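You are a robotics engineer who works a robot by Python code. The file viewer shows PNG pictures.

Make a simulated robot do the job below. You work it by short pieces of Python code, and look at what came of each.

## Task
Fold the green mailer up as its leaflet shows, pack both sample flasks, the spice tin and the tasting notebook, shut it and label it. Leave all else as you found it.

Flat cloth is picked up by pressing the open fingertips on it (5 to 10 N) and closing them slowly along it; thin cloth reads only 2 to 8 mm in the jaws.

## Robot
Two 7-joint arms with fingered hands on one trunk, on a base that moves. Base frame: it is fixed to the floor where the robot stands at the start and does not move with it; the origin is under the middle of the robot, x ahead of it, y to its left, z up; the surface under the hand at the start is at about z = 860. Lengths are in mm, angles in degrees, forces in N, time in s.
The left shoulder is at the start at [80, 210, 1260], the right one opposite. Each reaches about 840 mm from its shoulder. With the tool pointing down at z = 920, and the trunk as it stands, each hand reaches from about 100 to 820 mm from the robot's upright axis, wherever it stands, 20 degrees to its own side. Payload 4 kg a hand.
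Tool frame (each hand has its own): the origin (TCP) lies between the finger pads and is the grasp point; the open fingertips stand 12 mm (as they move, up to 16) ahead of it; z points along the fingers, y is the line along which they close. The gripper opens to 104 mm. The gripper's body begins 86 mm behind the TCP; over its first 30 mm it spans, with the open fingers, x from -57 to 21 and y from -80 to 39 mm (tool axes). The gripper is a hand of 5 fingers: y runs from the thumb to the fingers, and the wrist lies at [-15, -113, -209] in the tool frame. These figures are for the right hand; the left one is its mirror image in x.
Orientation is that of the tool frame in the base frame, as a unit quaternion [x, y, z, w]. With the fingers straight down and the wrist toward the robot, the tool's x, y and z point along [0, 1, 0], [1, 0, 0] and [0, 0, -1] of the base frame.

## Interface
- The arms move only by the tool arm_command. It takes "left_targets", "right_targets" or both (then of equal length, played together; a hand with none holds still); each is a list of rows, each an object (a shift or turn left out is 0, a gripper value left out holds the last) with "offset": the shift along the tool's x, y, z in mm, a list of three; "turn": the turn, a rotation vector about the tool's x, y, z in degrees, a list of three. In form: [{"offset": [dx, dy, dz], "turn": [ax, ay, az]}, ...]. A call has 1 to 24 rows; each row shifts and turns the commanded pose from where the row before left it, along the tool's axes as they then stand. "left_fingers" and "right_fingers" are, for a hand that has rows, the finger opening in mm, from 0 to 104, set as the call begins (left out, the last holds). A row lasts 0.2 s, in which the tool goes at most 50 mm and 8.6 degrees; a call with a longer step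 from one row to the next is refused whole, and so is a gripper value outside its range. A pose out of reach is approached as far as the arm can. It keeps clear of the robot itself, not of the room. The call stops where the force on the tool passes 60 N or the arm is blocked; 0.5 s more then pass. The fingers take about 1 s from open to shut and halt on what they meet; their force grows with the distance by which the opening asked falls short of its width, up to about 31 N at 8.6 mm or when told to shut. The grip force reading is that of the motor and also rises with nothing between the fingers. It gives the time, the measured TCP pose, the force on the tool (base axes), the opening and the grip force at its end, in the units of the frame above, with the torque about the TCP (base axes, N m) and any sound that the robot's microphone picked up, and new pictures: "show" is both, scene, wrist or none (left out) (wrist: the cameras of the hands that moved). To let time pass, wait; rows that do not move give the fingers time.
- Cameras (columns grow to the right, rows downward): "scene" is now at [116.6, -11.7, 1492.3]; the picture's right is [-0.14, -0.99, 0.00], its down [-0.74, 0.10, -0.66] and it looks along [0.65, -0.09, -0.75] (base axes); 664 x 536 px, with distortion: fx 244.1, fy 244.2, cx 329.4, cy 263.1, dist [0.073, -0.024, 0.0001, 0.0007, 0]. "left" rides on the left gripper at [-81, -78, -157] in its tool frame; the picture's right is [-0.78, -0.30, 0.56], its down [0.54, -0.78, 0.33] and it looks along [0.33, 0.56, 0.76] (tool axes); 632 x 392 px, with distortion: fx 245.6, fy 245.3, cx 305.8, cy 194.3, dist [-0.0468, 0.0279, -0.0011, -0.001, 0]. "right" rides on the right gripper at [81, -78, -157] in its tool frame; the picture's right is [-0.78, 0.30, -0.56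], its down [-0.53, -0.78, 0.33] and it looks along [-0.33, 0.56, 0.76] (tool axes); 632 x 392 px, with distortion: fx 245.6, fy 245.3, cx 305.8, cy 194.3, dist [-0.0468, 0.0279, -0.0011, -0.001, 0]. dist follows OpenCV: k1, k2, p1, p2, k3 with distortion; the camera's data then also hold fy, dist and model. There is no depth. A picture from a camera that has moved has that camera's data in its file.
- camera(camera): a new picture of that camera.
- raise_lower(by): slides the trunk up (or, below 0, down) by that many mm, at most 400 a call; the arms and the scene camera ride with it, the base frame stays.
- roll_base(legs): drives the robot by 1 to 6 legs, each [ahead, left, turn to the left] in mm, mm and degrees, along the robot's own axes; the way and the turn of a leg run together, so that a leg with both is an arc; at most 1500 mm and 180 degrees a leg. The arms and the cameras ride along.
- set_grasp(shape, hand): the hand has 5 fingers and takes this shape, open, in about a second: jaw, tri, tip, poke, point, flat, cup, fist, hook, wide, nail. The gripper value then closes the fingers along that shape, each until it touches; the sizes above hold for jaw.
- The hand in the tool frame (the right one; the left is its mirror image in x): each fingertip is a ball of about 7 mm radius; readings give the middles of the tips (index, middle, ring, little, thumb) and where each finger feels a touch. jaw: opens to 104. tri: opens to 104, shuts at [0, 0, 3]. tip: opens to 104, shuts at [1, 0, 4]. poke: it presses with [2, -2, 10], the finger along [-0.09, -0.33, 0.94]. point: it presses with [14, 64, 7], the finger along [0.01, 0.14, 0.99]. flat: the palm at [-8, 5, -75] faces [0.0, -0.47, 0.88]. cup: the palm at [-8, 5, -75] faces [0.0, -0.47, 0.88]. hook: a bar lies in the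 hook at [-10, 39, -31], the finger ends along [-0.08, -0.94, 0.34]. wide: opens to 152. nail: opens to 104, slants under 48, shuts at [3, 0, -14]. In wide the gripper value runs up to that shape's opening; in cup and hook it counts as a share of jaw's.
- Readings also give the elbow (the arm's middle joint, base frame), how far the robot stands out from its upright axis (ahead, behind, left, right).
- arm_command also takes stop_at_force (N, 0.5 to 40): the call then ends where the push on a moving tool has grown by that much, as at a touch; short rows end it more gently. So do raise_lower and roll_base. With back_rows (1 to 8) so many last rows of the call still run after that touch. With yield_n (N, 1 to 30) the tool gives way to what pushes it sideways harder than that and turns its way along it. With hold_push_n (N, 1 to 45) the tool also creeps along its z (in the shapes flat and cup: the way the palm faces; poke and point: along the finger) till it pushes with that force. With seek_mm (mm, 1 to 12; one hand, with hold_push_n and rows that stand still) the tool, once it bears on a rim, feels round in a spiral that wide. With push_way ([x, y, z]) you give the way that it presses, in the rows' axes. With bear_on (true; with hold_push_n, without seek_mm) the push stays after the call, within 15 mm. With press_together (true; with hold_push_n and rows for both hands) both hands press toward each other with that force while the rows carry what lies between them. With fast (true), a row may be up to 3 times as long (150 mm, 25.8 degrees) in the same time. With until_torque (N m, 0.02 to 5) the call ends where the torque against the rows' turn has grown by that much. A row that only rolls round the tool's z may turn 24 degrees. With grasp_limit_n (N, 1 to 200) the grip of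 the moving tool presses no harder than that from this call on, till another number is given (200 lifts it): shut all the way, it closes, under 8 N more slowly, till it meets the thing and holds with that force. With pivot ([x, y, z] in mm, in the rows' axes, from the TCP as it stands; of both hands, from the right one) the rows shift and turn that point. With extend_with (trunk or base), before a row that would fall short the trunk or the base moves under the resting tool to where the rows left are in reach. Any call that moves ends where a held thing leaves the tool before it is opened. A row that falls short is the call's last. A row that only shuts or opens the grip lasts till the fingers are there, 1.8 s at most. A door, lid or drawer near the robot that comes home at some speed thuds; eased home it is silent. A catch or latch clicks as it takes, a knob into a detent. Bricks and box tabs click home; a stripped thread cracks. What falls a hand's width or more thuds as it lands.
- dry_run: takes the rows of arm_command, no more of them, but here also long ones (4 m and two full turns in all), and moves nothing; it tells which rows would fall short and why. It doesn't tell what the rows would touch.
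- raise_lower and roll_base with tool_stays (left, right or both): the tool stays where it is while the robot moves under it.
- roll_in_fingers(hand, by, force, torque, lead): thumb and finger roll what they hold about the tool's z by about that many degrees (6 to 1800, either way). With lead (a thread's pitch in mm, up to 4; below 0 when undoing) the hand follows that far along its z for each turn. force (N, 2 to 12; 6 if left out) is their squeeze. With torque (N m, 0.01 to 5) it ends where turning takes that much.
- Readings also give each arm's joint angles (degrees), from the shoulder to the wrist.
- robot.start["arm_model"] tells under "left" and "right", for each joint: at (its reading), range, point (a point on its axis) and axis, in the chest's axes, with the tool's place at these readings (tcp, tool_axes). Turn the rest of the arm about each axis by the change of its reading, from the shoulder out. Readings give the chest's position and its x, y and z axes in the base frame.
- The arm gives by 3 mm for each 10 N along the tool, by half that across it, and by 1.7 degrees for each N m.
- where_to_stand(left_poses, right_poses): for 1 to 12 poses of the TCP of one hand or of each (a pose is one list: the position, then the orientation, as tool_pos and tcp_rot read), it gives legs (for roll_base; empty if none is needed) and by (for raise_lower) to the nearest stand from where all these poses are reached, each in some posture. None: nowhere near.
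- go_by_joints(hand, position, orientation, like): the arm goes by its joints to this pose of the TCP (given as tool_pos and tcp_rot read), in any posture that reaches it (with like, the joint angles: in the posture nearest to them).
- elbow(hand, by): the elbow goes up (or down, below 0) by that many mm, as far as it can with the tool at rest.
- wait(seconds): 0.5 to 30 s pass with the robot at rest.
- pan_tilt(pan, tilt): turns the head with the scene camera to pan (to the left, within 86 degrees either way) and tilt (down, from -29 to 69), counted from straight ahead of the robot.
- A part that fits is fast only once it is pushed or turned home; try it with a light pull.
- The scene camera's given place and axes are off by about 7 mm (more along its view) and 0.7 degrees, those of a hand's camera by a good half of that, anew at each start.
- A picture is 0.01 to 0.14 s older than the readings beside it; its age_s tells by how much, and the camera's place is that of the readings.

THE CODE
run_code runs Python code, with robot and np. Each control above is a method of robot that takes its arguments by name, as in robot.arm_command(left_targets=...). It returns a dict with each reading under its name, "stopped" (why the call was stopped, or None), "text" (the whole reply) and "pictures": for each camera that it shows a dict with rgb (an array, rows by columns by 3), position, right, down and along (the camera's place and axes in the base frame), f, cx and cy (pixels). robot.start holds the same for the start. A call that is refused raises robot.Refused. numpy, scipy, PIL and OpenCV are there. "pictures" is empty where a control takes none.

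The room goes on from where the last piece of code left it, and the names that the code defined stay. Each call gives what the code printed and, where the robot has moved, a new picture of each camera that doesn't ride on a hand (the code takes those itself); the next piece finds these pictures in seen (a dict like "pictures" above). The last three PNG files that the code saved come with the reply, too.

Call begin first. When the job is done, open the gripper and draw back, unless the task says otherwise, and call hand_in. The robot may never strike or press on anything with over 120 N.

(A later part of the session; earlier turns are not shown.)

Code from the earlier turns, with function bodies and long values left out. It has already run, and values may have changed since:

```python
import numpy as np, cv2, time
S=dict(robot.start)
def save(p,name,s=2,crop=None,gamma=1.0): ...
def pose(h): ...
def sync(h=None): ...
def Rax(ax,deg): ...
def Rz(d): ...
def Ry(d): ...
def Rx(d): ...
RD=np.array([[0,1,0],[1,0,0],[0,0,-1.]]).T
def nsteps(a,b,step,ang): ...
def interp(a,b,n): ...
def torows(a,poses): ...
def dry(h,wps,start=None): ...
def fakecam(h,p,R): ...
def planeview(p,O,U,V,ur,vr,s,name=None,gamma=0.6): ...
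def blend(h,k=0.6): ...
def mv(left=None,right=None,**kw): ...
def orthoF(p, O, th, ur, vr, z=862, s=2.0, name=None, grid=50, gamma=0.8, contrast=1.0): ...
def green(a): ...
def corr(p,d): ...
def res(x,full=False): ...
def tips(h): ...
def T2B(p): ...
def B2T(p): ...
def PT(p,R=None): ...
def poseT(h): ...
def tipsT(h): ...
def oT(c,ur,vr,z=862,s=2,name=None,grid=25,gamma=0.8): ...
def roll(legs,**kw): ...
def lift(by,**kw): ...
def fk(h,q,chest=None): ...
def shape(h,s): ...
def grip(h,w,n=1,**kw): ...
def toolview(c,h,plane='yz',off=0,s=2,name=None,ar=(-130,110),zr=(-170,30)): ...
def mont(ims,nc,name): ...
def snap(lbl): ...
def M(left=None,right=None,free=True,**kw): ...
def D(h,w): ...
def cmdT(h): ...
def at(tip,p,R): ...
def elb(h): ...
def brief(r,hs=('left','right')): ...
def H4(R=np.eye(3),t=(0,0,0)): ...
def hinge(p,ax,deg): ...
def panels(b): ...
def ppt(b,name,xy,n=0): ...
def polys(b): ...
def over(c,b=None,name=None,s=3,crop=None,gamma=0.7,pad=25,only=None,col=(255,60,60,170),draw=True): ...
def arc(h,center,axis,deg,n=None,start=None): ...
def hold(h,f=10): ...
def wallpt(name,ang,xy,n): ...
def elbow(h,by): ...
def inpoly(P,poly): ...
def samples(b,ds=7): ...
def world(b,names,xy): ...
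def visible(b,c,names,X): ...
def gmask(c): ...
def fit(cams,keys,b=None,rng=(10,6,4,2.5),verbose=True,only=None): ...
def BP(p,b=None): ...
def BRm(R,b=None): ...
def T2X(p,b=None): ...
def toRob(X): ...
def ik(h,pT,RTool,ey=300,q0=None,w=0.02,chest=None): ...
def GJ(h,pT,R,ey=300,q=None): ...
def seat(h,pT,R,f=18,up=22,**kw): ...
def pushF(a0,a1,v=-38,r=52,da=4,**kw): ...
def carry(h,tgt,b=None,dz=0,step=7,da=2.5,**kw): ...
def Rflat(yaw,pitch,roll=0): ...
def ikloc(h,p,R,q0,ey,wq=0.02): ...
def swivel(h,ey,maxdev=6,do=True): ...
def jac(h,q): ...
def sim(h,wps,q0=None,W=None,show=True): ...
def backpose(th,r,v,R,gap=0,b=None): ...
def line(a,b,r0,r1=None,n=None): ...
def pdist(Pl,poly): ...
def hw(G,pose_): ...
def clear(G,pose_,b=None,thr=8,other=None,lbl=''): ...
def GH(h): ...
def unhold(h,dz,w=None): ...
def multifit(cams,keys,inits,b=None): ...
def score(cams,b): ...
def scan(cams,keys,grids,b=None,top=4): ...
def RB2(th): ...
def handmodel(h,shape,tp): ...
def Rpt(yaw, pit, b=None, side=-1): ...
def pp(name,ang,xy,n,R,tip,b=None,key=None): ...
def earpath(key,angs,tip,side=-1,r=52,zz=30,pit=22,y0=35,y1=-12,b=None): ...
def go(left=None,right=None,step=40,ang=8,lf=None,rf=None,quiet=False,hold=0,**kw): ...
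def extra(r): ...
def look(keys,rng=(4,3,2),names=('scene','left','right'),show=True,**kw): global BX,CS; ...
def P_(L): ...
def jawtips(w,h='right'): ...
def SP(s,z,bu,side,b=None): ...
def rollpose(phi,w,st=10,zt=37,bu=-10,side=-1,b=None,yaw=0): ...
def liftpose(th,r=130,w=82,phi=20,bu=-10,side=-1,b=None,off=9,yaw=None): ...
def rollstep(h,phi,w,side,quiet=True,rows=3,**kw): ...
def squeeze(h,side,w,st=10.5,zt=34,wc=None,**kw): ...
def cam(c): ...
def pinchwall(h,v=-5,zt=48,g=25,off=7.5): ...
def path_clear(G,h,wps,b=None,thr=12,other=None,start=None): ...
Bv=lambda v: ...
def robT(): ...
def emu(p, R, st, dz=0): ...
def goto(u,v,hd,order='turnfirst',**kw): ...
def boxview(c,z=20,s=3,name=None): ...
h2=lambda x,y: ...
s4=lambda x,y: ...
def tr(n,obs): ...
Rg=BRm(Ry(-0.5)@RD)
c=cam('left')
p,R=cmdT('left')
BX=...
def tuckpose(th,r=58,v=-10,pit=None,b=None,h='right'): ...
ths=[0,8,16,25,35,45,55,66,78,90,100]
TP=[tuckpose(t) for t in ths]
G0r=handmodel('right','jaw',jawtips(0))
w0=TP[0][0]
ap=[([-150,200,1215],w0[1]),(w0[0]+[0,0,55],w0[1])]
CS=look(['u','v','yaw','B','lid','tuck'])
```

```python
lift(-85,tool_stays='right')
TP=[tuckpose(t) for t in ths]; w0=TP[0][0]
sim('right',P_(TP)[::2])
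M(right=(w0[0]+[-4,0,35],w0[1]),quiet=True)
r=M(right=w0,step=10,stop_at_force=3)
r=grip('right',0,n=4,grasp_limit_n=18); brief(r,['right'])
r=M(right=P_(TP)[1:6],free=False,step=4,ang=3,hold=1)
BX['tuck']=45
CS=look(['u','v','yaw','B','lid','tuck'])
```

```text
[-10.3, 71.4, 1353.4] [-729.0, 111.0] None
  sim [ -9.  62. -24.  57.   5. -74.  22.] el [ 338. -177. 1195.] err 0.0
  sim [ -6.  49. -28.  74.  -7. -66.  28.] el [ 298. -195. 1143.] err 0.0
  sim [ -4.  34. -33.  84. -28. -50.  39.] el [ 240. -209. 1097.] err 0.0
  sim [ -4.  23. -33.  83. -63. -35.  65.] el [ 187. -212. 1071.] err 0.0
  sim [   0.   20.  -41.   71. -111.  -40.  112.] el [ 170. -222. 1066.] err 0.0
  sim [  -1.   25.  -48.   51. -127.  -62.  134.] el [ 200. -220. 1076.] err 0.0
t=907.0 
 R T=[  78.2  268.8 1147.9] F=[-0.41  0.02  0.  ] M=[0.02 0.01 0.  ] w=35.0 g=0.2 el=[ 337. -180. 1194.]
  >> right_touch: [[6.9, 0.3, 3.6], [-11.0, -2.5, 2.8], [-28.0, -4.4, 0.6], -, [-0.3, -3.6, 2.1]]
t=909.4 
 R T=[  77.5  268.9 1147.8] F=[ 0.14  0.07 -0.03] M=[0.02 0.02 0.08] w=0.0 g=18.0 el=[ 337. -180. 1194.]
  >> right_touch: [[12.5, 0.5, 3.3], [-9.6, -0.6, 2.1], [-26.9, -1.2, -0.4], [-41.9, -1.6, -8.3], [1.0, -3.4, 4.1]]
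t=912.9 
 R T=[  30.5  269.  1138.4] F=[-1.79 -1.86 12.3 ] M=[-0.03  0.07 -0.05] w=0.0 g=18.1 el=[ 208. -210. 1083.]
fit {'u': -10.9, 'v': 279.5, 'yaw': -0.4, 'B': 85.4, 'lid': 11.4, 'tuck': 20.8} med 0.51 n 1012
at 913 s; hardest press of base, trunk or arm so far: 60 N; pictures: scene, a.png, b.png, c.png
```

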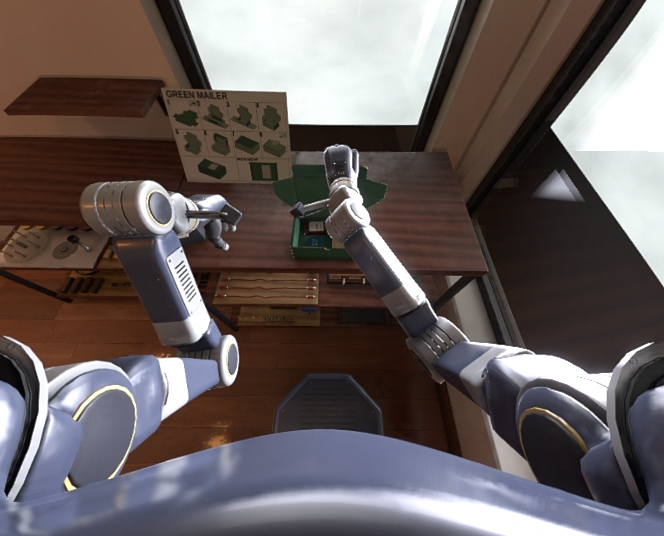

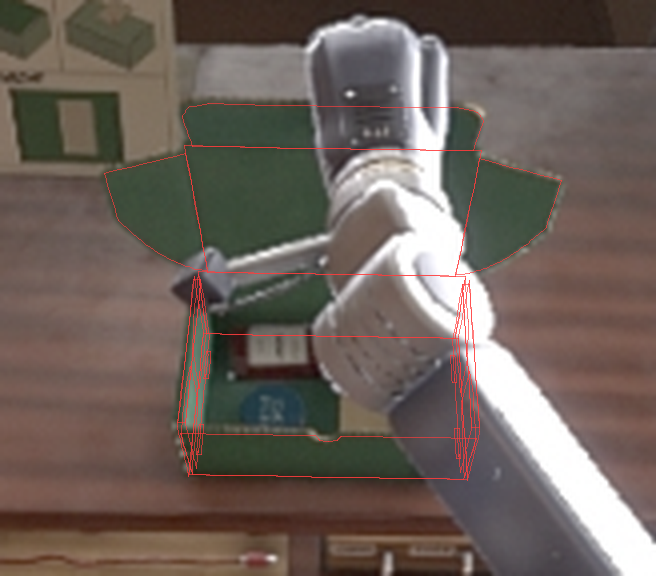

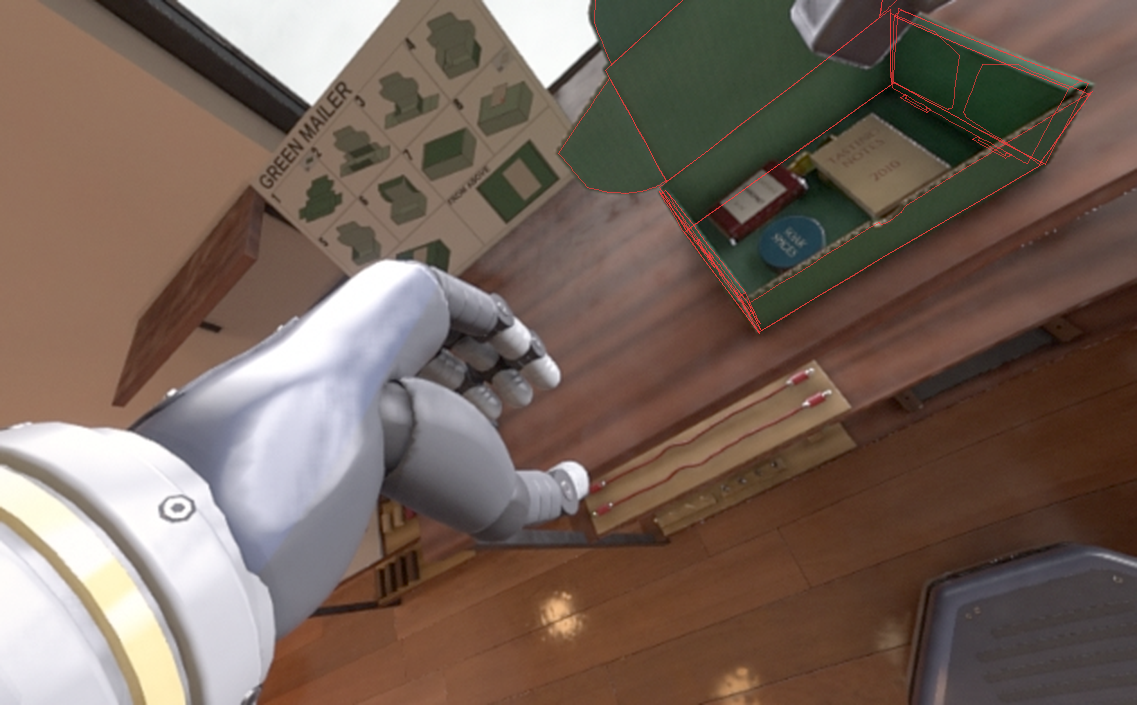

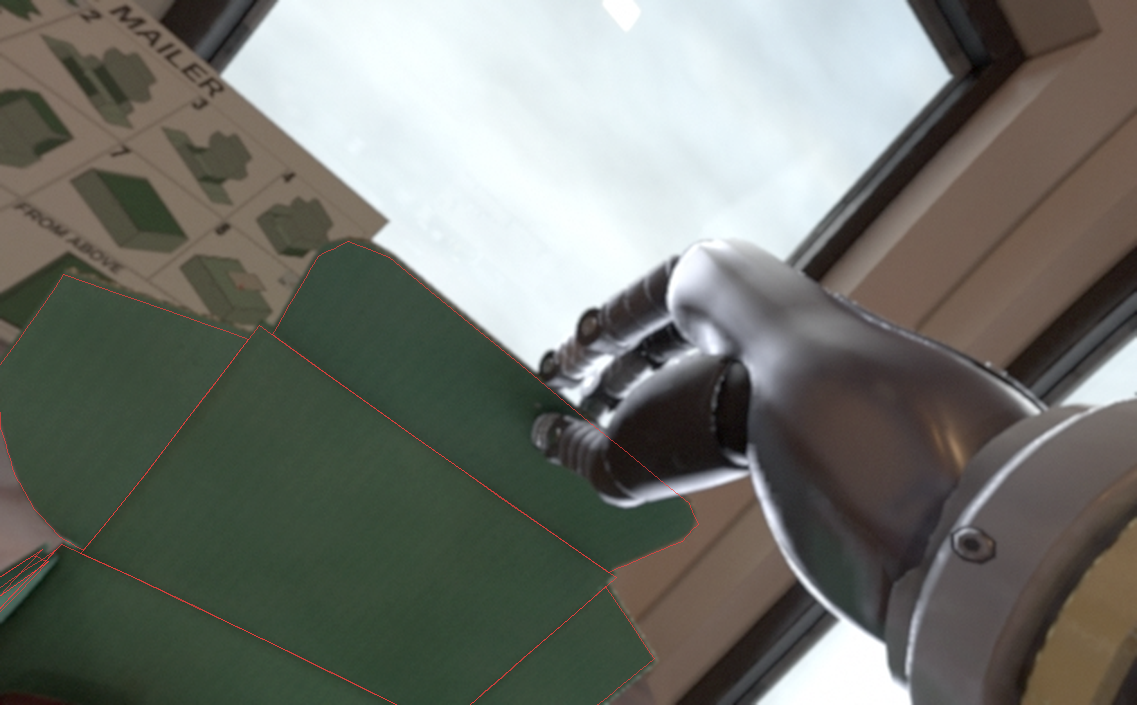

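```python
B0=dict(BX,B=86.5,lid=0.8)
for t in (55,66,78):
    w,b=tuckpose(t,b=B0)
    r=M(right=w,free=False,step=3,ang=3,hold=1)
    if r['stopped'] or np.linalg.norm(r['right_wrist_force'])>20: break
CS=[cam(n) for n in ('scene','left','right')]
BX=scan(CS,['lid','tuck'],[np.arange(-6,16,3),np.arange(30,90,6)])
CS=look(['u','v','yaw','B','lid','tuck'])
```

```text
>> right_touch: [[4.8, 1.3, 3.4], [-9.6, -1.5, 3.2], [-26.5, -3.0, -1.2], -, [-0.1, -2.8, 3.2]]
t=914.0 
 R T=[  24.1  270.4 1127.7] F=[-1.82 -0.04  7.6 ] M=[-0.13  0.03  0.09] w=0.0 g=17.8 el=[ 183. -211. 1069.]
  >> right_touch: [[5.4, 1.6, 4.4], [-9.8, -0.3, 2.7], [-27.2, -3.7, -1.3], -, [-0.4, -2.4, 1.8]]
t=915.1 
 R T=[  18.3  269.4 1117. ] F=[-1.3   0.98  6.1 ] M=[-0.06 -0.02  0.08] w=0.0 g=17.7 el=[ 166. -216. 1064.]
  >> right_touch: [[4.5, 1.3, 3.8], [-9.6, -1.5, 4.0], [-25.9, -3.6, 0.7], -, [0.1, -2.7, 2.1]]
t=916.4 
 R T=[  14.2  270.7 1103.2] F=[-1.33  0.06  5.2 ] M=[-0.05 -0.03  0.04] w=0.0 g=18.5 el=[ 165. -224. 1066.]
[(610, [3.0, 54.0]), (607, [3.0, 78.0]), (599, [3.0, 60.0]), (594, [3.0, 84.0])]
fit {'u': -8.3, 'v': 280.6, 'yaw': -0.5, 'B': 94.2, 'lid': -8.9, 'tuck': 55.0} med 0.43 n 1142
at 916 s; hardest press of base, trunk or arm so far: 60 N; pictures: scene, a.png, b.png, c.png
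```

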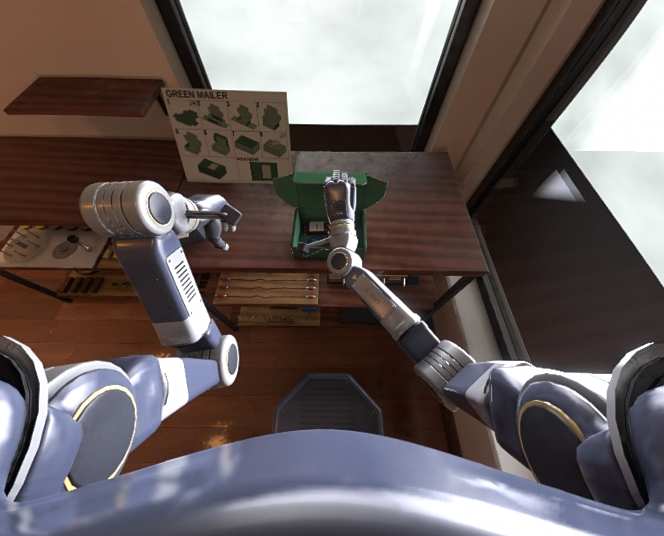

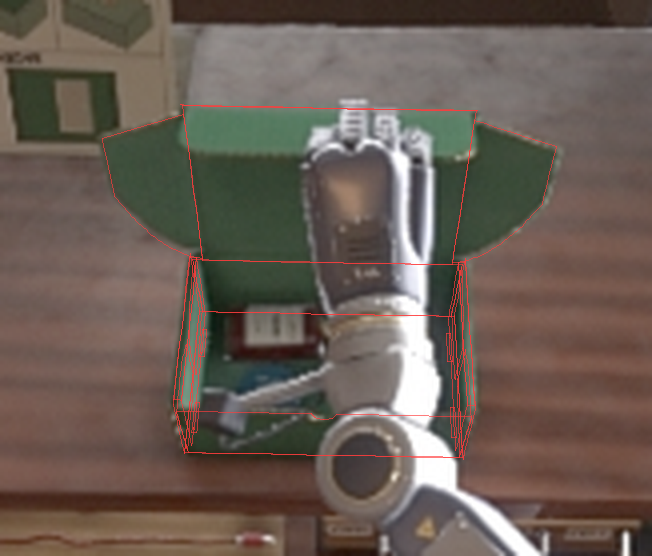

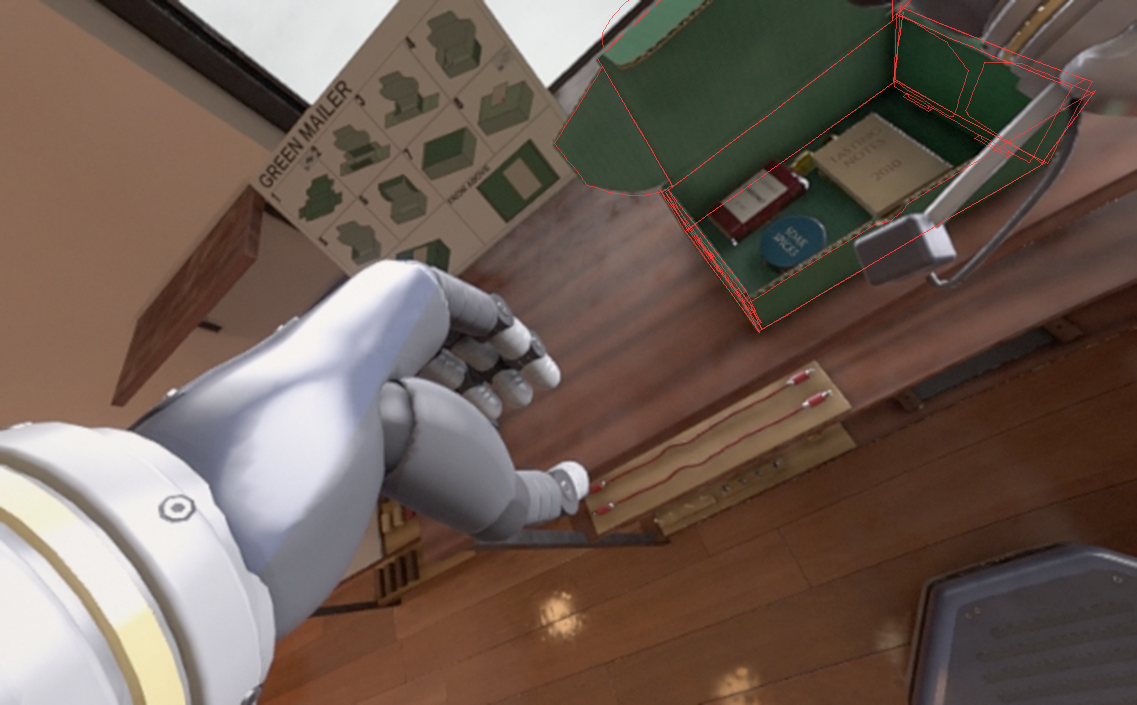

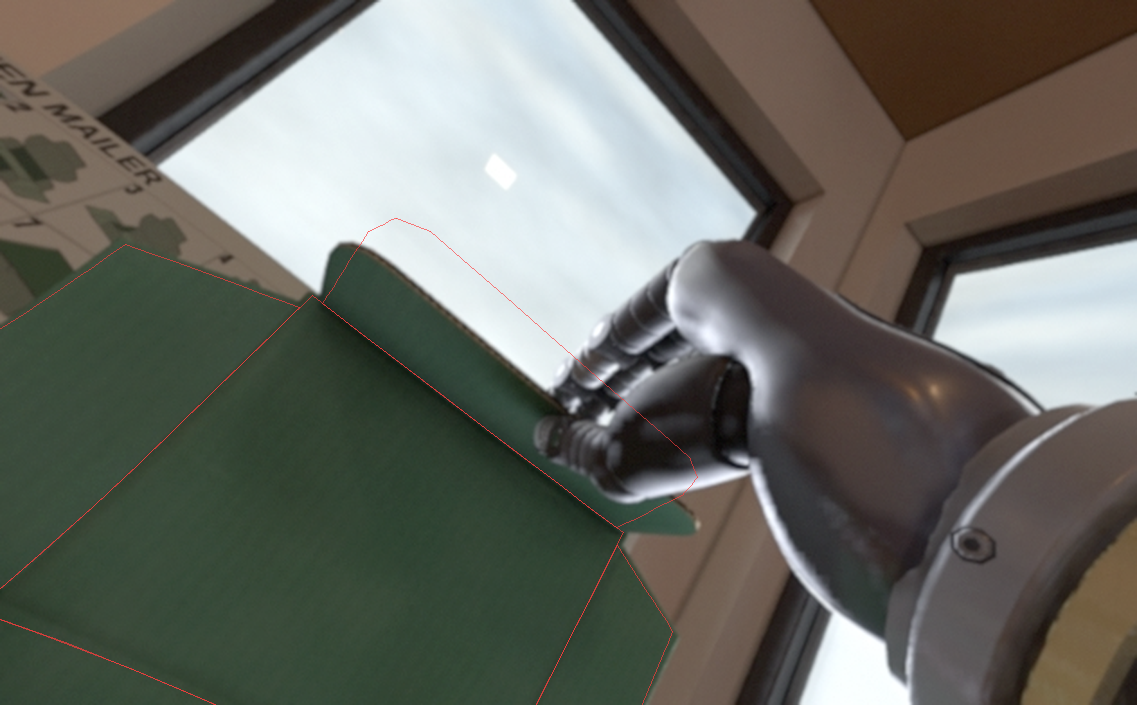

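```python
BX=fit(CS,['u','v','yaw','B','lid','tuck'],b=dict(BX,B=88,lid=0,tuck=78,u=-10),rng=(4,3,2))
r=M(right=[tuckpose(t,b=B0)[0] for t in (90,101)],free=False,step=3,ang=3,hold=1)
CS=[cam(n) for n in ('scene','left','right')]
b1=fit(CS,['u','v','yaw','B','lid','tuck'],b=dict(BX,tuck=100),rng=(4,3,2))
for t in (90,80,70,62):
    r=M(right=tuckpose(t,b=B0)[0],free=False,step=4,ang=3,hold=2)
    if r.get('right_mean force',r['right_wrist_force'])[2]<0.6: break
print('let go at',t)
grip('right',40,n=4)
p,R=cmdT('right'); M(right=(p-R[:,2]*45,R),step=12)
BX.update(tuck=t)
CS=look(['u','v','yaw','B','lid','tuck'])
```

```text
fit {'u': -8.3, 'v': 280.8, 'yaw': -0.5, 'B': 94.2, 'lid': -9.0, 'tuck': 80.5} med 0.46 n 1174
  >> right_touch: [[5.5, 1.4, 4.8], [-10.3, -0.6, 4.8], [-27.5, -5.2, 1.1], -, [0.3, -4.6, 2.3]]
t=918.6 
 R T=[  12.7  270.2 1080.7] F=[-0.92  0.54  4.7 ] M=[-0.04 -0.07 -0.02] w=0.0 g=18.0 el=[ 198. -224. 1076.]
fit {'u': -7.7, 'v': 279.7, 'yaw': -0.6, 'B': 92.2, 'lid': -6.0, 'tuck': 103.4} med 0.44 n 1089
  >> right_touch: [[5.4, 0.2, 4.3], [-10.2, -1.6, 3.5], [-27.3, -4.7, 1.1], -, [-1.0, -4.1, 2.1]]
t=919.7 
 R T=[  13.9  271.1 1090.2] F=[-0.3   0.61  3.13] M=[-0.04 -0.03  0.02] w=0.0 g=18.0 el=[ 182. -226. 1070.]
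  >> right_touch: [[5.4, 0.0, 3.4], [-11.3, -1.9, 4.4], [-26.6, -5.8, 0.5], -, [-1.6, -4.4, 2.6]]
t=920.8 
 R T=[  15.8  270.8 1099.7] F=[-0.09  1.44  2.  ] M=[-0.02  0.01  0.03] w=0.0 g=17.6 el=[ 167. -224. 1064.]
  >> right_touch: [[4.8, -0.5, 4.0], [-11.1, -1.3, 3.3], [-27.1, -5.1, 1.3], -, [-1.4, -4.1, 2.4]]
t=922.4 
 R T=[  19.4  269.5 1108.5] F=[0.36 0.59 0.8 ] M=[-0.02 -0.04 -0.03] w=0.0 g=17.8 el=[ 166. -216. 1064.]
  >> right_touch: [[4.8, -0.1, 4.7], [-10.3, -1.8, 4.8], [-26.9, -5.0, 0.9], -, [-0.5, -3.4, 2.3]]
t=923.5 
 R T=[  22.3  270.5 1115.2] F=[-0.21 -0.98  0.23] M=[-0.01 -0.   -0.01] w=0.0 g=18.1 el=[ 170. -211. 1068.]
let go at 62
t=927.1 
 R T=[ -16.5  269.6 1138.6] F=[ 0.35 -0.24 -0.5 ] M=[ 0.    0.   -0.02] w=38.8 g=0.0 el=[ 142. -216. 1059.]
fit {'u': -7.0, 'v': 278.2, 'yaw': -1.1, 'B': 97.5, 'lid': -16.3, 'tuck': 71.7} med 0.45 n 1088
at 927 s; hardest press of base, trunk or arm so far: 60 N; pictures: scene, a.png, b.png, c.png
```

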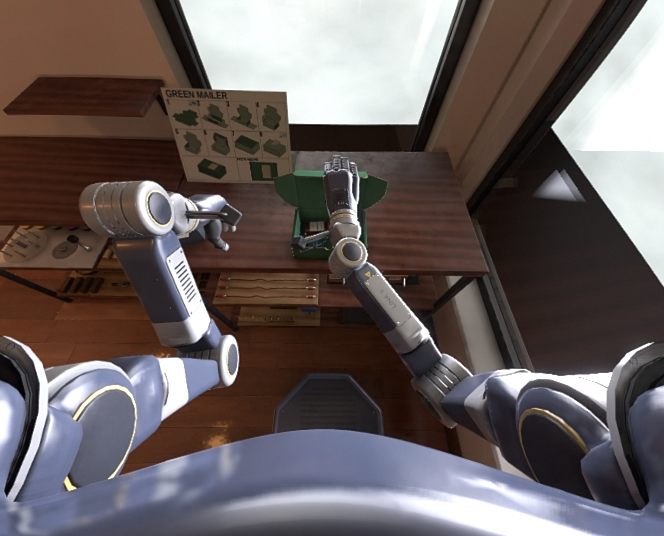

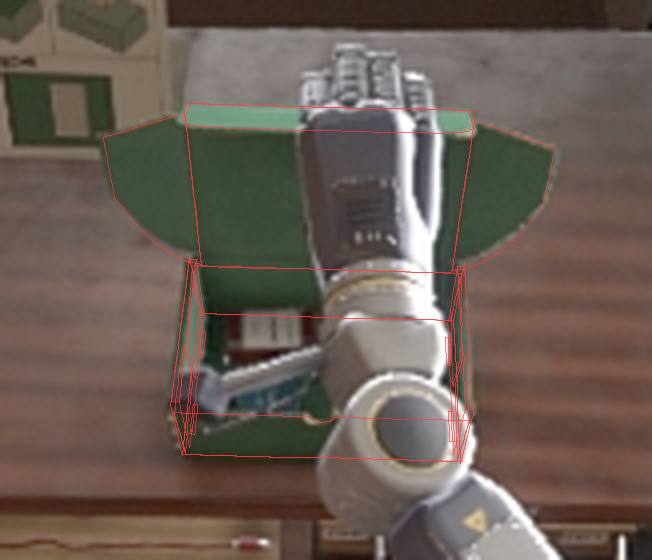

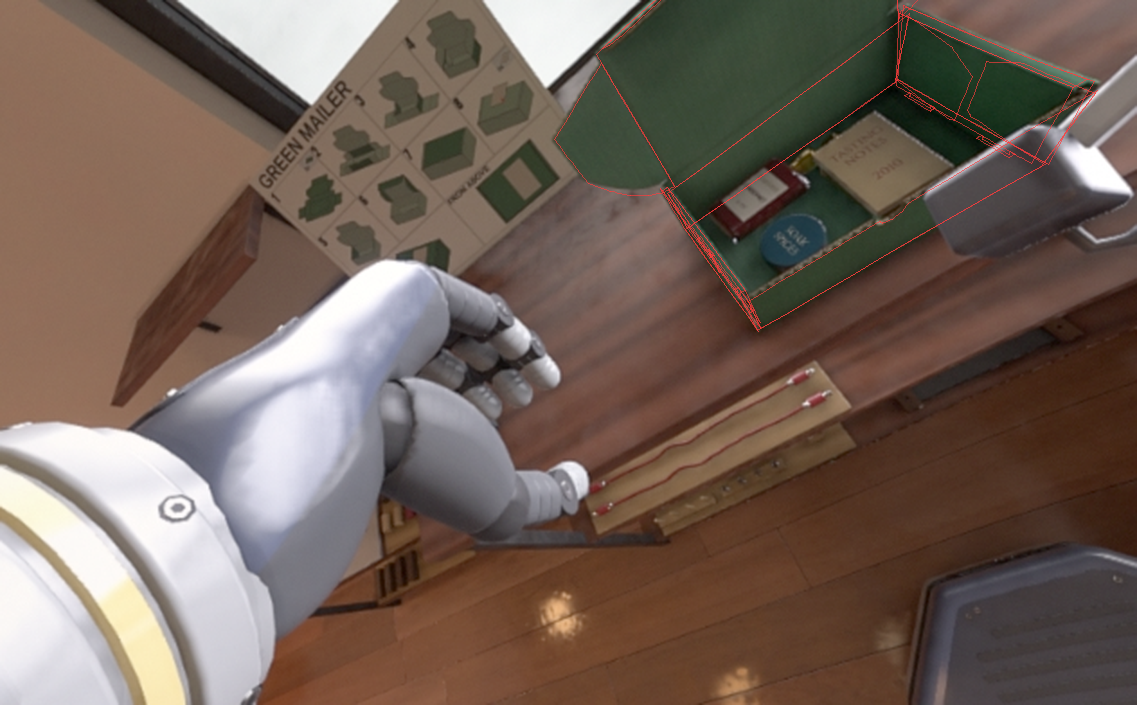

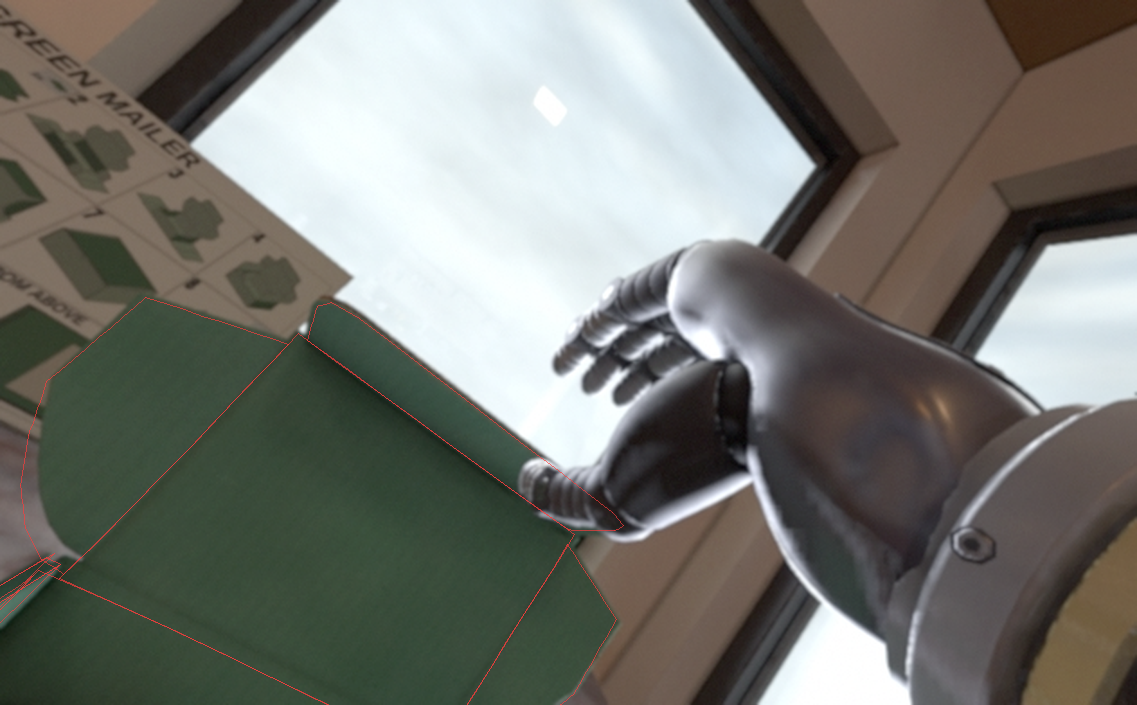

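```python
p,R=cmdT('right')
wr=[(p+[-50,-30,10],R),([-170,60,1110],Rz(25)@Ry(-45)@RD)]
wl=[([-170,500,1120],Rz(-10)@Ry(-20)@RD),([-170,500,1110],Rz(-25)@Ry(-45)@RD)]
sim('right',wr); sim('left',wl)
M(right=wr,left=wl)
shape('left','point'); shape('right','point')
lift(-70)
BX.update(u=-10,v=280,yaw=-0.8,B=87.5,lid=0,tuck=64)
CS=look(['u','v','yaw','lid','tuck'])
BX=fit(CS,['u','v','yaw','B','F','lid','tuck','dL','dR'],rng=(2.5,2))
print(S['left_fingertips'],S['right_fingertips']); brief(S)
```

```text
sim [ -1.   3. -31. 103. -73. -30.  63.] el [  83. -219. 1053.] err 0.0
  sim [-32. -20.  54. 119.  79. -47. -59.] el [ -22. -255. 1075.] err 0.0
  sim [ 13.   5.   3. 130.  22. -81. -19.] el [  87.  212. 1053.] err 0.0
  sim [ 22.  -9.  12. 118.  72. -64. -64.] el [  19.  182. 1060.] err 0.0
t=929.6 
 L T=[-170.8  499.2 1111.8] F=[ 0.44  0.39 -1.  ] M=[-0.02 -0.01 -0.01] w=35.7 g=0.1 el=[  17.  181. 1058.] 
 R T=[-170.6   61.4 1109.3] F=[-0.36  0.85 -0.1 ] M=[ 0.01 -0.01  0.  ] w=38.7 g=0.0 el=[ -42. -332. 1110.]
[-13.0, 71.3, 1282.8] [-659.0, 181.0] None
fit {'u': -8.9, 'v': 279.2, 'yaw': -1.1, 'lid': -1.5, 'tuck': 67.8} med 0.37 n 1820
fit {'u': -8.8, 'v': 279.3, 'yaw': -1.1, 'B': 85.9, 'F': 83.9, 'lid': 0.9, 'tuck': 67.0, 'dL': 6.1, 'dR': 4.8} med 0.36 n 1829
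[[-13.8, 62.1, 0.1], [10.3, -6.9, -57.6], [23.8, -9.7, -62.1], [37.5, -9.8, -66.3], [-16.6, 31.1, -27.0]] [[14.4, 62.9, -1.6], [-10.5, -6.2, -56.9], [-24.9, -9.9, -62.5], [-37.0, -9.4, -66.9], [18.4, 30.6, -27.1]]
t=934.2 
 L T=[-170.2  500.7 1041. ] F=[ 0.03 -0.06  0.21] M=[ 0.02  0.01 -0.02] w=96.1 g=0.1 el=[ 17. 179. 989.] 
 R T=[-170.6   59.5 1040.2] F=[-0.05 -0.13  0.26] M=[ 0.   -0.01 -0.01] w=95.8 g=0.0 el=[ -42. -334. 1039.]
at 934 s; hardest press of base, trunk or arm so far: 60 N; pictures: scene, a.png, b.png, c.png
```

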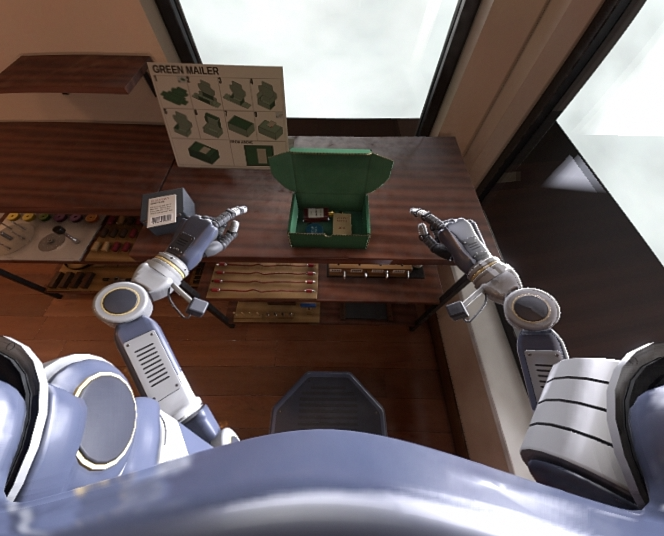

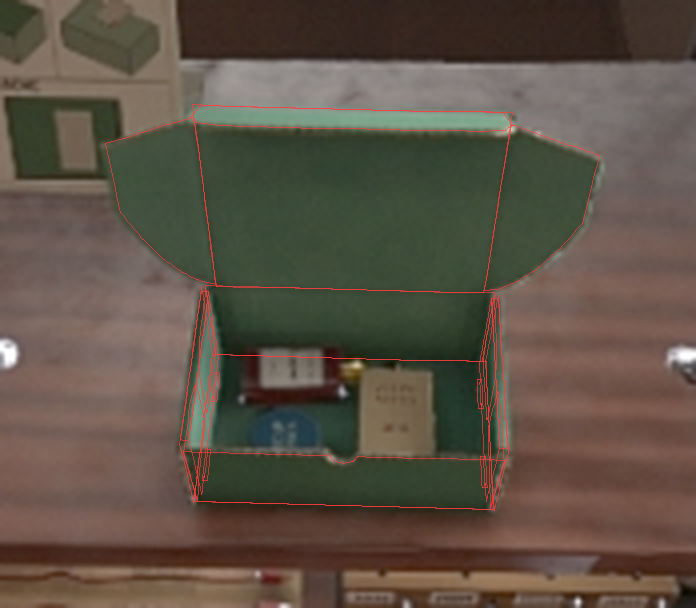

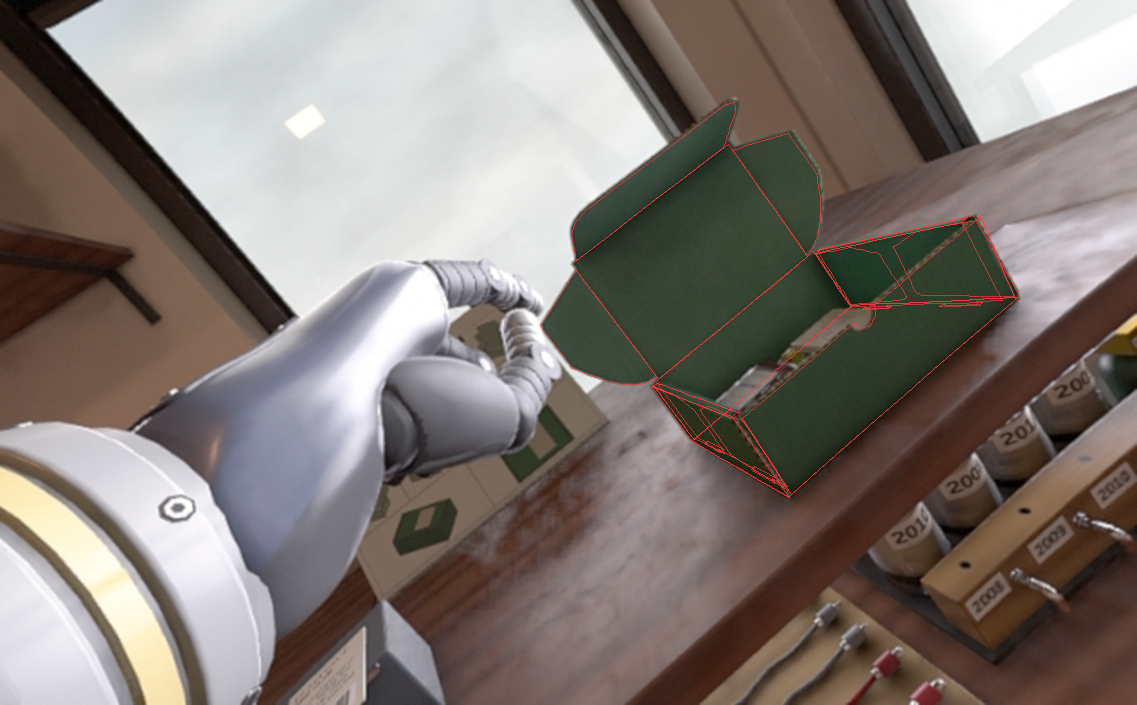

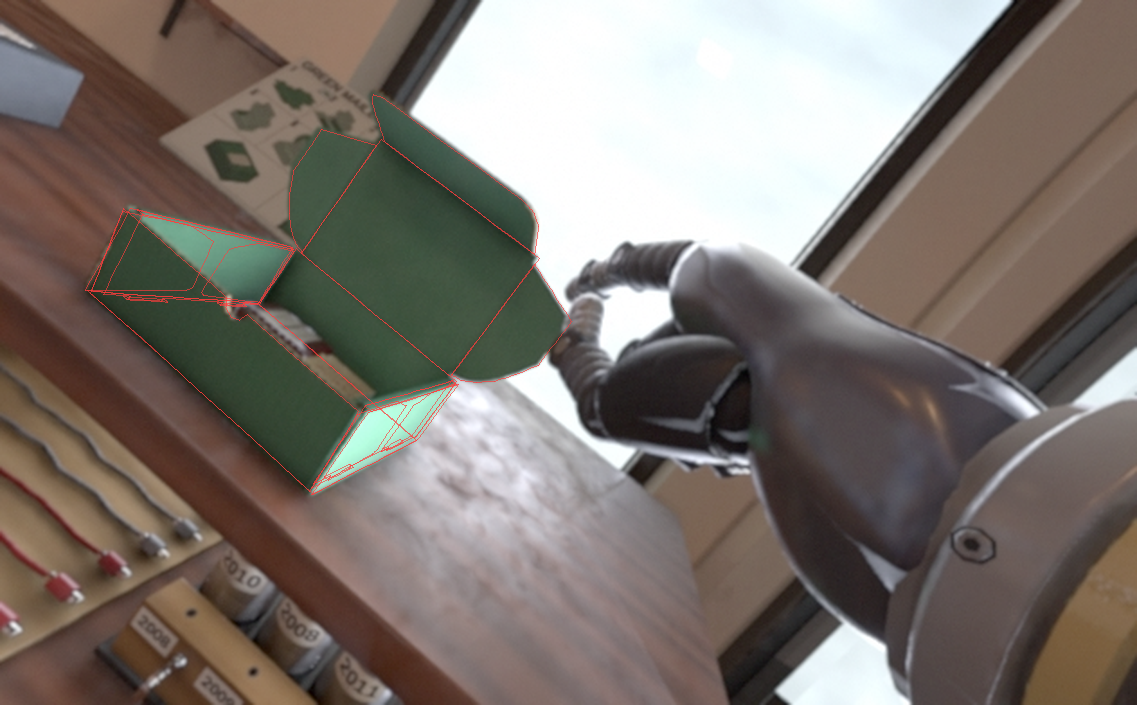

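```python
BX.update(dL=0,dR=0,B=86.8,lid=0.3,u=-9.2)
GP={'left':GH('left'),'right':GH('right')}; TIP={h:np.array(S[h+'_fingertips'][0],float) for h in('left','right')}
SG={'left':1,'right':-1}
def pdst(G,pose_,b,nm,parts=('index','thumb')):
    A,v=panels(b)[nm]; Wd=hw(G,pose_); X=np.vstack([Wd[k] for k in parts])
    Pl=(np.c_[X[:,:3],np.ones(len(X))]@np.linalg.inv(A).T)[:,:3]
    return (pdist(Pl,v)-X[:,3]-1).min()
def dustpose(h,phi,b=None,lid=None,yaw=None,pit=48,xh=94,d=20,gap=0):
    s=SG[h]; nm='d'+('L' if s>0 else 'R'); bb=dict(b or BX); bb['dL']=bb['dR']=phi
    if lid is not None: bb['lid']=lid
    if yaw is None: yaw=np.interp(phi,[0,20,35,60,75,95],[35,17,7,2,10,25])
    R=BRm(Rz(-s*yaw)@Ry(-pit)@RD,bb); dr=BRm(Rz(-s*yaw),bb)@[1,0,0]; n=BRm(Rz(-s*yaw),bb)@[0,s,0]
    E=ppt(bb,nm,(152+xh,s*171)); t=45.
    while t>-30:
        P=at(TIP[h],E+dr*d+n*t,R)
        if pdst(GP[h],P,bb,nm)<=gap: break
        t-=0.5
    return P,bb
phis=[0,8,16,25,35,47,60,72,84,97]
DP={h:[dustpose(h,f) for f in phis] for h in GP}
for i,f in enumerate(phis):
    w,b=DP['left'][i]; clear(GP['left'],w,b,thr=10,other=hw(GP['right'],DP['right'][i][0]),lbl=f'{f} tip {T2X(w[0]+w[1]@TIP["left"]).round()}')
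def dragpose(h,lid,phi=97,b=None,x=96,w=45):
    s=SG[h]; nm='d'+('L' if s>0 else 'R'); bb=dict(b or BX,lid=lid,dL=phi,dR=phi)
    R=BRm(Rz(-s*25)@Ry(-np.interp(lid,[0,55],[48,38]))@RD,bb)
    return at(TIP[h],ppt(bb,nm,(152+x,s*(107+w)),-8.3),R),bb
for l in (0,15,30,45,52,57):
    w,b=dragpose('left',l); clear(GP['left'],w,b,thr=10,other=hw(GP['right'],dragpose('right',l)[0]),lbl=f'lid {l} tip {T2X(w[0]+w[1]@TIP["left"]).round()}')
for h in GP:
    w0=dustpose(h,0,gap=22)[0]
    path_clear(GP[h],h,[w0],thr=10)
    sim(h,[w0]+P_(DP[h])[::3]+[dragpose(h,l)[0] for l in (25,55)])
```

```text
0 tip [106. 166. 171.] index-dL:-0
8 tip [ 98. 168. 171.] index-dL:-0
16 tip [ 89. 169. 171.] index-dL:-0
25 tip [ 80. 168. 172.] index-dL:-0
35 tip [ 70. 164. 172.] index-dL:-0
47 tip [ 59. 157. 173.] index-dL:-0
60 tip [ 50. 146. 173.] index-dL:-0
72 tip [ 46. 131. 174.] index-dL:-0
84 tip [ 45. 119. 174.] index-dL:-0
97 tip [ 50. 111. 174.] index-dL:-0
lid 0 tip [ 40. 110. 175.] index-dL:-0
lid 15 tip [ 16. 110. 161.] index-dL:-0
lid 30 tip [ -3. 110. 142.] index-dL:-0
lid 45 tip [-17. 110. 118.] index-dL:-0
lid 52 tip [-22. 110. 106.] index-dL:-0
lid 57 tip [-24. 110.  97.] index-dL:-0
0 8 index-dL:10
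0 9 index-dL:9
  sim [ 16.  40.   8.  46.  81. -58. -92.] el [ 252.  256. 1041.] err 0.0
  sim [ 14.  36.   8.  53.  81. -56. -89.] el [ 236.  247. 1029.] err 0.0
  sim [  3.  17.   7.  80.  65. -27. -67.] el [146. 212. 990.] err 0.0
  sim [-23.   8.  22.  90.   7. -13. -10.] el [ 99. 195. 983.] err 0.4
  sim [  5.  15.   4.  82.  71. -37. -72.] el [139. 214. 988.] err 0.0
  sim [  5.   6.   4.  91.  65. -39. -66.] el [ 94. 211. 983.] err 0.0
  sim [  5.   2.   4.  91.  62. -39. -66.] el [ 69. 208. 983.] err 0.0
0 8 index-dR:10
0 9 index-dR:9
  sim [-138.  -43.  128.   52.  123.  -37.  -94.] el [ 218. -352. 1056.] err 0.0
  sim [-136.  -41.  126.   57.  121.  -34.  -92.] el [ 206. -350. 1048.] err 0.0
  sim [-120.  -50.   81.   82.  120.   19.  -67.] el [ 182. -418. 1091.] err 0.1
  sim [-124.  -45.   76.   91.  132.   44.  -82.] el [ 188. -399. 1075.] err 0.0
  sim [-119.  -45.   84.   84.  104.    6.  -58.] el [ 169. -405. 1072.] err 0.4
  sim [-113.  -53.   68.   93.  119.   16.  -66.] el [ 161. -440. 1107.] err 0.0
  sim [-111.  -53.   61.   93.  122.   19.  -68.] el [ 155. -445. 1111.] err 0.0
at 934 s; hardest press of base, trunk or arm so far: 60 N; pictures: none, as the robot has not moved
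```

```python
print(S['left_joint angles'],S['right_joint angles'])
M(right=([-110,70,1050],Rz(30)@Ry(-38)@RD),left=([-110,490,1050],Rz(-30)@Ry(-38)@RD))
print(S['left_joint angles'],S['right_joint angles'])
swivel('right',215)
def dp(h,phi,**kw): return dustpose(h,phi,pit=39,xh=91,yaw=np.interp(phi,[0,20,35,60,75,95],[35,18,9,6,12,25]),**kw)
def dragpose(h,lid,phi=97,b=None,x=94,w=44):
    s=SG[h]; nm='d'+('L' if s>0 else 'R'); bb=dict(b or BX,lid=lid,dL=phi,dR=phi)
    R=BRm(Rz(-s*25)@Ry(-39)@RD,bb)
    return at(TIP[h],ppt(bb,nm,(152+x,s*(107+w)),-8.3),R),bb
DP={h:[dp(h,f) for f in phis] for h in GP}
for i,f in enumerate(phis):
    w,b=DP['left'][i]; clear(GP['left'],w,b,thr=10,other=hw(GP['right'],DP['right'][i][0]),lbl=f'{f} tip {T2X(w[0]+w[1]@TIP["left"]).round()}')
for h in GP:
    w0=dp(h,0,gap=22)[0]; w1=(w0[0]+[-40,SG[h]*35,0],w0[1])
    path_clear(GP[h],h,[w1,w0],thr=12)
    sim(h,[w0]+P_(DP[h])[::3]+[dragpose(h,l)[0] for l in (25,55)])
```

```text
[22.0, -9.7, 12.6, 118.6, 72.8, -63.8, -64.2] [-49.5, -33.8, 60.7, 119.3, 85.4, -31.2, -55.5]
t=935.9 
 L T=[-110.5  486.9 1047.9] F=[ 0.05 -0.8  -0.4 ] M=[ 0.02  0.   -0.01] w=96.1 g=0.0 el=[101. 214. 986.] 
 R T=[-107.3   71.6 1047.8] F=[ 0.32  0.47 -1.  ] M=[0.01 0.   0.  ] w=95.8 g=0.0 el=[  56. -362. 1029.]
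[18.2, 7.9, 9.3, 110.1, 59.3, -70.9, -52.8] [-87.2, -31.0, 94.0, 110.7, 70.1, -42.2, -35.8]
 sw [-94. -17. 110. 111.  65. -55. -43.] 5.7 [  69. -293.  997.]
 sw [-106.  -11.  127.  111.   62.  -61.  -47.] 3.0 [  79. -258.  989.]
t=937.6 
 R T=[-109.3   71.  1048.3] F=[-0.58  0.4   0.4 ] M=[-0.01 -0.   -0.01] w=95.8 g=0.0 el=[  55. -372. 1031.]
[-86.7, -33.1, 92.3, 111.0, 70.9, -40.5, -34.8]
0 tip [107. 166. 168.] index-dL:-0
8 tip [ 98. 168. 168.] index-dL:-0
16 tip [ 89. 169. 168.] index-dL:-0
25 tip [ 80. 168. 169.] index-dL:-0
35 tip [ 70. 164. 169.] index-dL:-0
47 tip [ 59. 156. 170.] index-dL:-0
60 tip [ 51. 145. 170.] index-dL:-0
72 tip [ 46. 131. 171.] index-dL:-0
84 tip [ 45. 119. 171.] index-dL:-0
97 tip [ 50. 111. 171.] index-dL:-0
  sim [ 15.  41.   8.  51.  67. -59. -78.] el [ 257.  257. 1047.] err 0.0
  sim [ 13.  37.   7.  58.  66. -58. -75.] el [ 242.  248. 1035.] err 0.0
  sim [  4.  20.   7.  83.  44. -38. -47.] el [162. 214. 996.] err 0.0
  sim [ -9.  11.   9.  94.  15. -30. -16.] el [117. 201. 987.] err 0.0
  sim [  3.  18.   5.  86.  51. -44. -53.] el [151. 213. 993.] err 0.0
  sim [  3.   8.   5.  92.  55. -43. -57.] el [102. 210. 985.] err 0.0
  sim [  4.   2.   5.  90.  65. -38. -69.] el [ 69. 208. 985.] err 0.0
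  sim [-135.  -48.  122.   57.  108.  -35.  -74.] el [ 222. -373. 1075.] err 0.0
  sim [-133.  -46.  118.   62.  104.  -32.  -69.] el [ 211. -374. 1069.] err 0.0
  sim [-129.  -27.  119.   86.   32.  -23.   -8.] el [ 149. -322. 1014.] err 0.0
  sim [-143.  -13.  134.   95.   -3.  -29.   13.] el [ 115. -253.  989.] err 0.0
  sim [-126.  -28.  112.   88.   47.  -25.  -21.] el [ 146. -330. 1017.] err 0.0
  sim [-109.  -18.  101.   94.   50.  -26.  -33.] el [  93. -299.  998.] err 0.0
  sim [-88. -15.  81.  91.  64. -20. -52.] el [  60. -289.  996.] err 0.0
at 938 s; hardest press of base, trunk or arm so far: 60 N; pictures: scene
```

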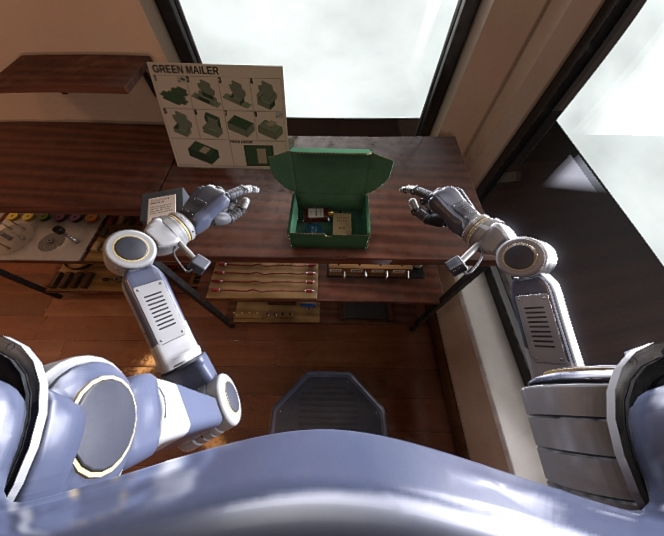

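```python
q0=np.array(S['right_joint angles']); 
pT,RT_=np.array([-110,60,1060.]),Rz(30)@Ry(-38)@RD
q1,e,el,wr=ik('right',pT,RT_,215,q0=[18,8,9,110,59,-71,-53]); print(q1.round(),e,el)
for t in np.linspace(0,1,9):
    p,R,pts=fk('right',q0+(q1-q0)*t); print(B2T(p+R@TIP['right']).round(),toRob(pts[3]).round(),toRob(pts[5]).round())
```

```text
[ 17.  10.  12. 111.  58. -73. -51.] 4.764346674119284e-13 [ 114.12 -215.    986.2 ]
[ -77.  109. 1091.] [  53. -371. 1033.] [ 328. -326. 1145.]
[ -99.  103. 1043.] [  23. -341. 1021.] [ 308. -327. 1115.]
[-115.  110. 1015.] [   7. -305. 1010.] [ 295. -322. 1094.]
[-122.  122. 1006.] [   4. -270. 1001.] [ 290. -313. 1084.]
[-120.  134. 1013.] [  13. -238.  993.] [ 293. -305. 1083.]
[-110.  139. 1031.] [  33. -215.  988.] [ 302. -303. 1091.]
[ -97.  134. 1054.] [  59. -203.  985.] [ 313. -308. 1107.]
[ -84.  120. 1079.] [  88. -202.  985.] [ 324. -320. 1129.]
[ -75.   97. 1100.] [ 114. -215.  986.] [ 330. -338. 1155.]
at 938 s; hardest press of base, trunk or arm so far: 60 N; pictures: none, as the robot has not moved
```

```python
M(right=([-130,30,1075],RT_),quiet=True)
pT=np.array([-130,30,1075.]); q1,e,el,wr=ik('right',pT,RT_,215,q0=[18,8,9,110,59,-71,-53])
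try:
    r=GJ('right',pT,RT_,q=q1)
except robot.Refused as ex: print('refused',ex)
```

```text
t=942.1 
 R T=[-130.8   30.5 1075. ] F=[-1.25  0.17  0.7 ] M=[0.03 0.01 0.02] w=95.8 g=0.0 el=[ 125. -213.  989.]
[15.7, 11.9, 21.8, 113.1, 60.9, -82.4, -51.8]
at 942 s; hardest press of base, trunk or arm so far: 60 N; pictures: scene
```

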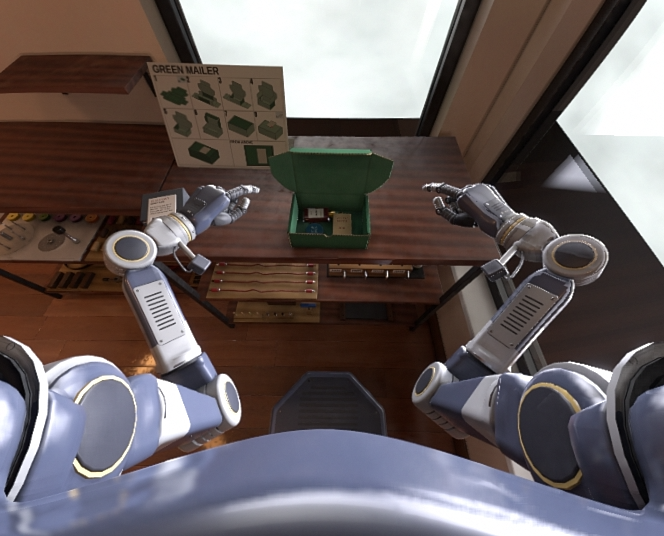

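```python
AP={}
for h in GP:
    w0=dp(h,0,gap=20)[0]; w1=(w0[0]+[-35,SG[h]*45,0],w0[1]); AP[h]=[w1,w0]
    path_clear(GP[h],h,AP[h],thr=12)
sim('right',AP['right']+P_(DP['right'])[::3])
M(left=AP['left'],right=AP['right'],step=25)
r=M(left=P_(DP['left'])[:6],right=P_(DP['right'])[:6],free=False,step=5,ang=3,hold=1)
BX.update(dL=45,dR=45)
CS=look(['u','v','yaw','lid','dL','dR','tuck'])
```

```text
sim [ 15.  35.  19.  62.  62. -68. -78.] el [ 235. -243. 1030.] err 0.0
  sim [ 10.  38.  18.  57.  61. -60. -77.] el [ 250. -231. 1038.] err 0.0
  sim [  7.  35.  17.  62.  60. -59. -75.] el [ 237. -223. 1029.] err 0.0
  sim [ -6.  18.  18.  85.  40. -37. -46.] el [ 155. -195.  995.] err 0.0
  sim [-21.  10.  21.  95.   8. -29. -11.] el [ 110. -190.  987.] err 0.0
  sim [ -7.  16.  16.  88.  47. -43. -52.] el [ 144. -196.  992.] err 0.0
t=945.5 
 L T=[ 81.4 502.6 986.9] F=[ 0.23 -0.67  0.1 ] M=[0.05 0.01 0.01] w=96.1 g=0.1 el=[ 253.  252. 1045.] 
 R T=[ 76.2  54.  987.1] F=[-0.49 -0.09  0.1 ] M=[0.01 0.   0.01] w=95.8 g=0.1 el=[ 251. -232. 1034.]
  >> left_touch: [[-20.2, 55.9, -30.1], -, -, -, -] | right_touch: [[20.2, 55.8, -30.3], -, -, -, -]
t=950.4 
 L T=[  8.6 456.6 992.8] F=[-2.07  2.36  1.2 ] M=[-0.23 -0.05  0.01] w=0.0 g=0.0 el=[126. 203. 987.] 
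 R T=[  1.9 101.3 990. ] F=[-0.55 -3.56 -0.2 ] M=[ 0.2  -0.02 -0.07] w=0.0 g=0.1 el=[ 120. -194.  987.]
fit {'u': -19.5, 'v': 280.2, 'yaw': -1.1, 'lid': -4.0, 'dL': 44.4, 'dR': 44.5, 'tuck': 66.1} med 0.42 n 1060
at 950 s; hardest press of base, trunk or arm so far: 60 N; pictures: scene, a.png, b.png, c.png
```

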